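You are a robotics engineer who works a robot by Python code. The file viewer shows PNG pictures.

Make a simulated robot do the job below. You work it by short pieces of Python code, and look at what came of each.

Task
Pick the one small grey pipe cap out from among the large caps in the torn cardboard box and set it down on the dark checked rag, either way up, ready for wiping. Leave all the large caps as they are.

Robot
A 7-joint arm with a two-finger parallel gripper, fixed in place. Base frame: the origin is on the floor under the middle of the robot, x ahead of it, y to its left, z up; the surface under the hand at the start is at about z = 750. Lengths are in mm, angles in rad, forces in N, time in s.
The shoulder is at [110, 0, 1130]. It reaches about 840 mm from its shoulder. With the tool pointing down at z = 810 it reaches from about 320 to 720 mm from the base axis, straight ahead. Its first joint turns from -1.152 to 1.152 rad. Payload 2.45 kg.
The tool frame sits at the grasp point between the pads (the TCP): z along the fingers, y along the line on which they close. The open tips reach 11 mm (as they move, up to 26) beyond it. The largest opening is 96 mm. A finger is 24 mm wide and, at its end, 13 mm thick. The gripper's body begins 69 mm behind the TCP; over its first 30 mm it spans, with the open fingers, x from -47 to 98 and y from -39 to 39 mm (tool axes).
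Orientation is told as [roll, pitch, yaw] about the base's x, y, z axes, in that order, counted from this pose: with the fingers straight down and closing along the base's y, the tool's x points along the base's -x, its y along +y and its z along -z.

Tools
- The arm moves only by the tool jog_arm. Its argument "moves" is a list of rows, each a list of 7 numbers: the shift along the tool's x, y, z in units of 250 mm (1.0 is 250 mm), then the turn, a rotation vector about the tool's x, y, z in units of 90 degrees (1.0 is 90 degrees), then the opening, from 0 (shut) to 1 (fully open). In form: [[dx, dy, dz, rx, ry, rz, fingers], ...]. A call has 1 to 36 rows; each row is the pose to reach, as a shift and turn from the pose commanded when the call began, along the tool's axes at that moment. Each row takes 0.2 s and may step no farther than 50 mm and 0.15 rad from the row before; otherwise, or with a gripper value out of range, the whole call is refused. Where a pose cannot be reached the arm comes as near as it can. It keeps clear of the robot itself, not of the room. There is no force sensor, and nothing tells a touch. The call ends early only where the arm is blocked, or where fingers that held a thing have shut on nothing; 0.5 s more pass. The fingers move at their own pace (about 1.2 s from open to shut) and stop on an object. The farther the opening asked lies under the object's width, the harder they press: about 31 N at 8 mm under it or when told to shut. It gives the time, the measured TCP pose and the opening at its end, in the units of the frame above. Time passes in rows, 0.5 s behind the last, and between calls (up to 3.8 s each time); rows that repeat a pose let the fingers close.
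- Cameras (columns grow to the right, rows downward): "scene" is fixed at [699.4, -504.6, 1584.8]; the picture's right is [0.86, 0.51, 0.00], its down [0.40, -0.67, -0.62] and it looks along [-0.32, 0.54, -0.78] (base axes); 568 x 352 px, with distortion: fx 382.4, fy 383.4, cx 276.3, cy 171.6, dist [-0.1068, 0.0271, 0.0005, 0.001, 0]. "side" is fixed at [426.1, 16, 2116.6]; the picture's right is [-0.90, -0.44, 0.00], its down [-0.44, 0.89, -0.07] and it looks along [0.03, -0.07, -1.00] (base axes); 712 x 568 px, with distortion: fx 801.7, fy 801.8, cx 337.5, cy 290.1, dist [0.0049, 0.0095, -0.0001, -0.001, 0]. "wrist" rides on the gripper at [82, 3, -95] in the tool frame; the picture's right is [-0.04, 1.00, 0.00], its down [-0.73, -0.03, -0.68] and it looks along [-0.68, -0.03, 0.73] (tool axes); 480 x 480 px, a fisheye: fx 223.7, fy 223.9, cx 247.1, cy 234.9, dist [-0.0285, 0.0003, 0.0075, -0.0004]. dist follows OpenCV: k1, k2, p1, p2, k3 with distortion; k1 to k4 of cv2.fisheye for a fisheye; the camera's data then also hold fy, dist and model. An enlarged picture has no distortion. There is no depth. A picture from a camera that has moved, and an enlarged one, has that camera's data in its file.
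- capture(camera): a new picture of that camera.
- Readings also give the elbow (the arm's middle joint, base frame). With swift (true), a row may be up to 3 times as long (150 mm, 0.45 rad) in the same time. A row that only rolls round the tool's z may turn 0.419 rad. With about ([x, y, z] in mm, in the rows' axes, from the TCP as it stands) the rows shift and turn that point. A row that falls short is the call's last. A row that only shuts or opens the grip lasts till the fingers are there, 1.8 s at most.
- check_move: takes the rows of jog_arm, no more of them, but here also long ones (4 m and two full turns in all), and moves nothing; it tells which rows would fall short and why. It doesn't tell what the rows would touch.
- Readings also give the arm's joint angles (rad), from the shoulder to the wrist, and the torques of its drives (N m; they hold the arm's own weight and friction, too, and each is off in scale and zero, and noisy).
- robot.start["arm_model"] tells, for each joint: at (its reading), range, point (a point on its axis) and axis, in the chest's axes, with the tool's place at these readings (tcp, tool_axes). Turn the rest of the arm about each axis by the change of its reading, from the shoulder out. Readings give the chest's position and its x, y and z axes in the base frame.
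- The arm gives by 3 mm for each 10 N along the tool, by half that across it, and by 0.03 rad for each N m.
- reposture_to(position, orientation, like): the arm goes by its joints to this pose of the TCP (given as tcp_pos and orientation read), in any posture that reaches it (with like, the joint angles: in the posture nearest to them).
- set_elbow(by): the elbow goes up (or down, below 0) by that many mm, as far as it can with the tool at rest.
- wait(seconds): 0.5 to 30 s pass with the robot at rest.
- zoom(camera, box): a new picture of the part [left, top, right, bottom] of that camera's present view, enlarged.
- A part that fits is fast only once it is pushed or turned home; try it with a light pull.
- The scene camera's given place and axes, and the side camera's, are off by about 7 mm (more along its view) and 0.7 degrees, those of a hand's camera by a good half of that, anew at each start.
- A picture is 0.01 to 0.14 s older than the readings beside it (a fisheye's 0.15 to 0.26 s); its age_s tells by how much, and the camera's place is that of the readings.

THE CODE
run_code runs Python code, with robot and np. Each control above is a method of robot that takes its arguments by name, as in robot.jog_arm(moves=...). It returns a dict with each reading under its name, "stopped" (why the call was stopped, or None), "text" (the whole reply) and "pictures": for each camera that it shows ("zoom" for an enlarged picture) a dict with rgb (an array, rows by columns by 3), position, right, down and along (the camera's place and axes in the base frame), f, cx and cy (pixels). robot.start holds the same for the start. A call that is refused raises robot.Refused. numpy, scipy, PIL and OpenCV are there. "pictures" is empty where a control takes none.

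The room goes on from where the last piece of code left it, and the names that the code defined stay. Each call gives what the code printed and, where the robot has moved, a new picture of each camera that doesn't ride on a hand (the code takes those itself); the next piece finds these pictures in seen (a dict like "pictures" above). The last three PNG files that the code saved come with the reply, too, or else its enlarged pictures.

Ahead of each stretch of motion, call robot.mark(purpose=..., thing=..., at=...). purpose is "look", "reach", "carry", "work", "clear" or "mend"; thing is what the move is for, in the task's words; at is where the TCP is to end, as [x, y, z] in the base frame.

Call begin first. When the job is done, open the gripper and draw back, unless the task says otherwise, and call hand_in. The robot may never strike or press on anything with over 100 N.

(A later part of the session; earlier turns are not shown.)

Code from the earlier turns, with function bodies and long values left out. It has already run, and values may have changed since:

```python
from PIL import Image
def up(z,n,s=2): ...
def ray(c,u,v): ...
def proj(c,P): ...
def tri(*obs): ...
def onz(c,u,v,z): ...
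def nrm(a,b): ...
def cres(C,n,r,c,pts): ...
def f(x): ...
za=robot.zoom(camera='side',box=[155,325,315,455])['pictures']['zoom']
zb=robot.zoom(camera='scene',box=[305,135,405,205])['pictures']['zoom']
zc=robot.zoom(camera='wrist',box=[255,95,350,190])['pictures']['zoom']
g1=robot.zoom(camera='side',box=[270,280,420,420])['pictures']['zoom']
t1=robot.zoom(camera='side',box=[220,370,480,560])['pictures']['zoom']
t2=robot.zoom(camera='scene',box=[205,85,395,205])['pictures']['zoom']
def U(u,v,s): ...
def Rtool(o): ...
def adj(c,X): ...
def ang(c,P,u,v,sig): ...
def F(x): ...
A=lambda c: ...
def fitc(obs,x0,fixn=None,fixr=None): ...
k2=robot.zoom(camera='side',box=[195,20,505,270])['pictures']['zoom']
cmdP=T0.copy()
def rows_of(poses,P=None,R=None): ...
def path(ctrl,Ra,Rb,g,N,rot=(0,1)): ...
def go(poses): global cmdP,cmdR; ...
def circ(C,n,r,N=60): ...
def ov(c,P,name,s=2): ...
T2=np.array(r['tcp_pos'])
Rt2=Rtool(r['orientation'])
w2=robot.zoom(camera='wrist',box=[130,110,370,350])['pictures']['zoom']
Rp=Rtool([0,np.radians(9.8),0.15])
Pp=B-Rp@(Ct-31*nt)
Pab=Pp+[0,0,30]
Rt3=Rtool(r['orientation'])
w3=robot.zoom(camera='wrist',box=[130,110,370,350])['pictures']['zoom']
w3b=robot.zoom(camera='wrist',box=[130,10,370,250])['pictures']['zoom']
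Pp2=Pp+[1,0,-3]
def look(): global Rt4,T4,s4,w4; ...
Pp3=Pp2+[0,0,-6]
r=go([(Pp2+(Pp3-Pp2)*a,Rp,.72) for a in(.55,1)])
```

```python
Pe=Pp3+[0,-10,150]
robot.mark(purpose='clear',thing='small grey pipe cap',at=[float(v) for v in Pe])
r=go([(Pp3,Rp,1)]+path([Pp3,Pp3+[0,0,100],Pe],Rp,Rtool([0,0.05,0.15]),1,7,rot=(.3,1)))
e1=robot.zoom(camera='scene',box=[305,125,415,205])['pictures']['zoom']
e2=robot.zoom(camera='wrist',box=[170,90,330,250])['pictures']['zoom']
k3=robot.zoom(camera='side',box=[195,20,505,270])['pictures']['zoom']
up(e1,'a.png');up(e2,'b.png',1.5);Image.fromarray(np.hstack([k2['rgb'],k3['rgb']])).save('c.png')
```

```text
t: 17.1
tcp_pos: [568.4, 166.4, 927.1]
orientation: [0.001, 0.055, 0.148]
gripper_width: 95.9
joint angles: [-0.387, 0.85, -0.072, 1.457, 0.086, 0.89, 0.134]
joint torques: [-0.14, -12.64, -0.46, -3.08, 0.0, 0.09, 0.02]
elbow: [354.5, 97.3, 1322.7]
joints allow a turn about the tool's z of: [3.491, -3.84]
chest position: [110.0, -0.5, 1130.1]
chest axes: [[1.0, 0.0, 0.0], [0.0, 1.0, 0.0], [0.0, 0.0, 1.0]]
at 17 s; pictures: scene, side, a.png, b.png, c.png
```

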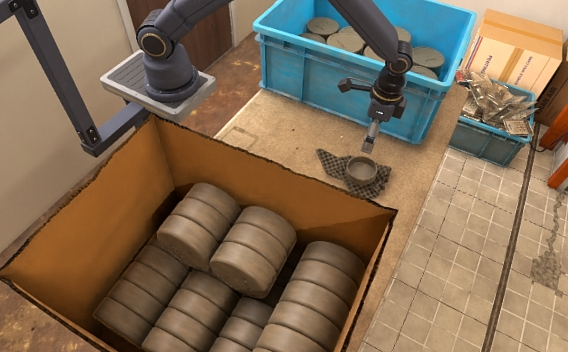

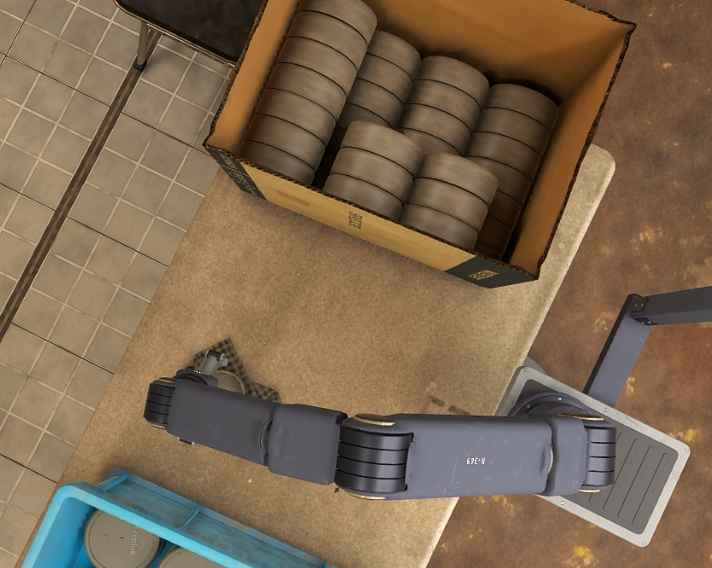

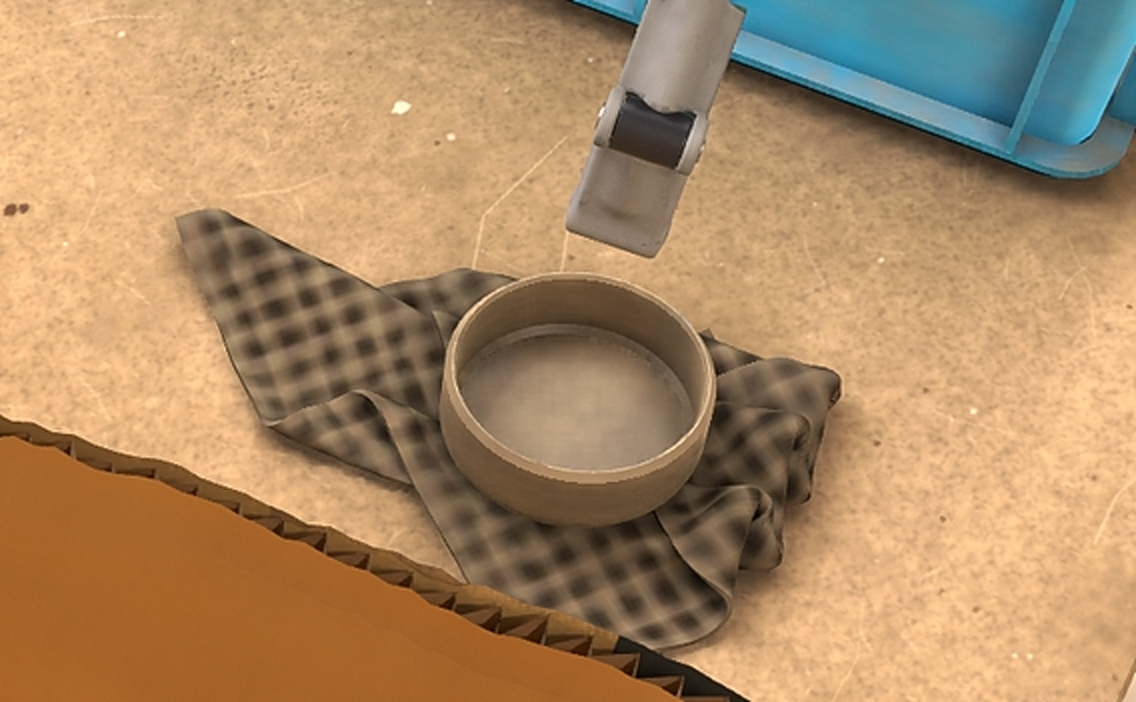

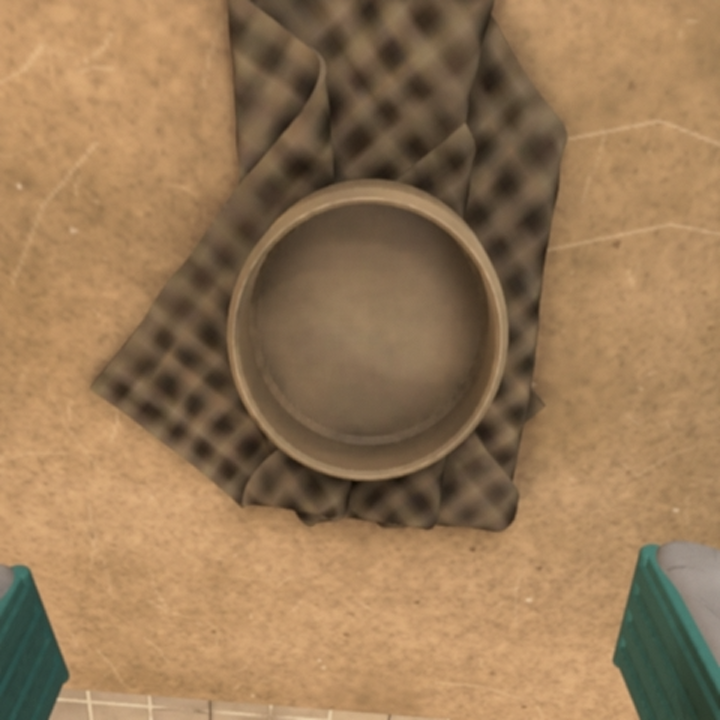

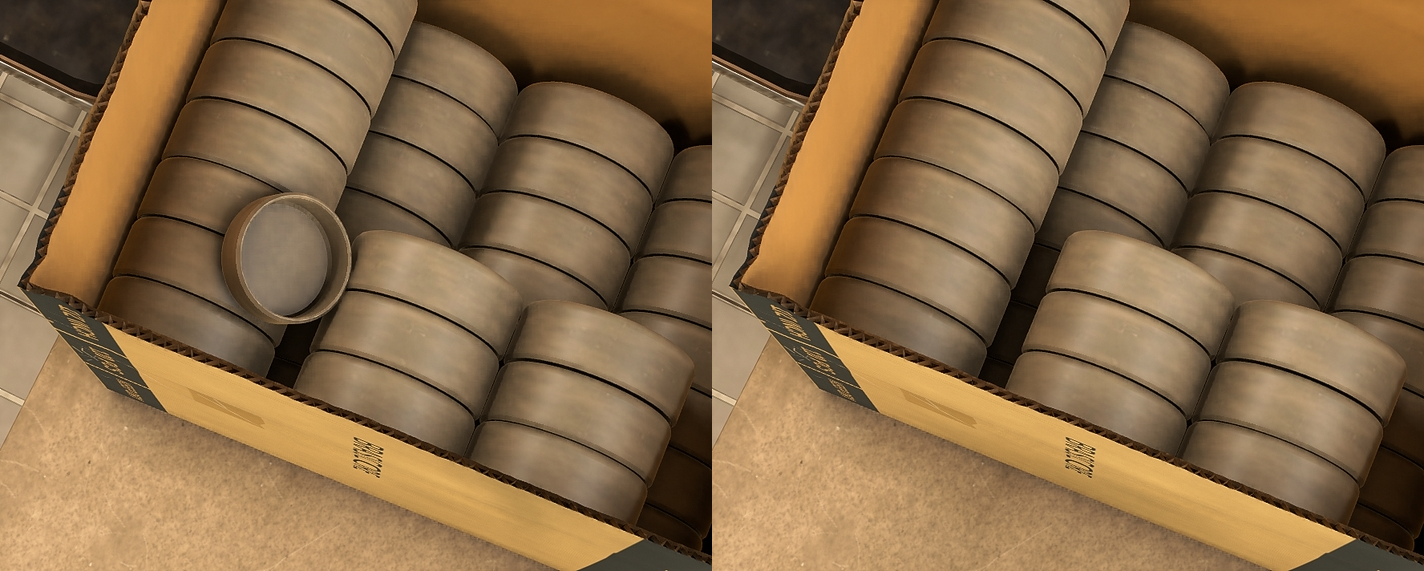

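Request:
hand_in()

```text
Handed in.
```

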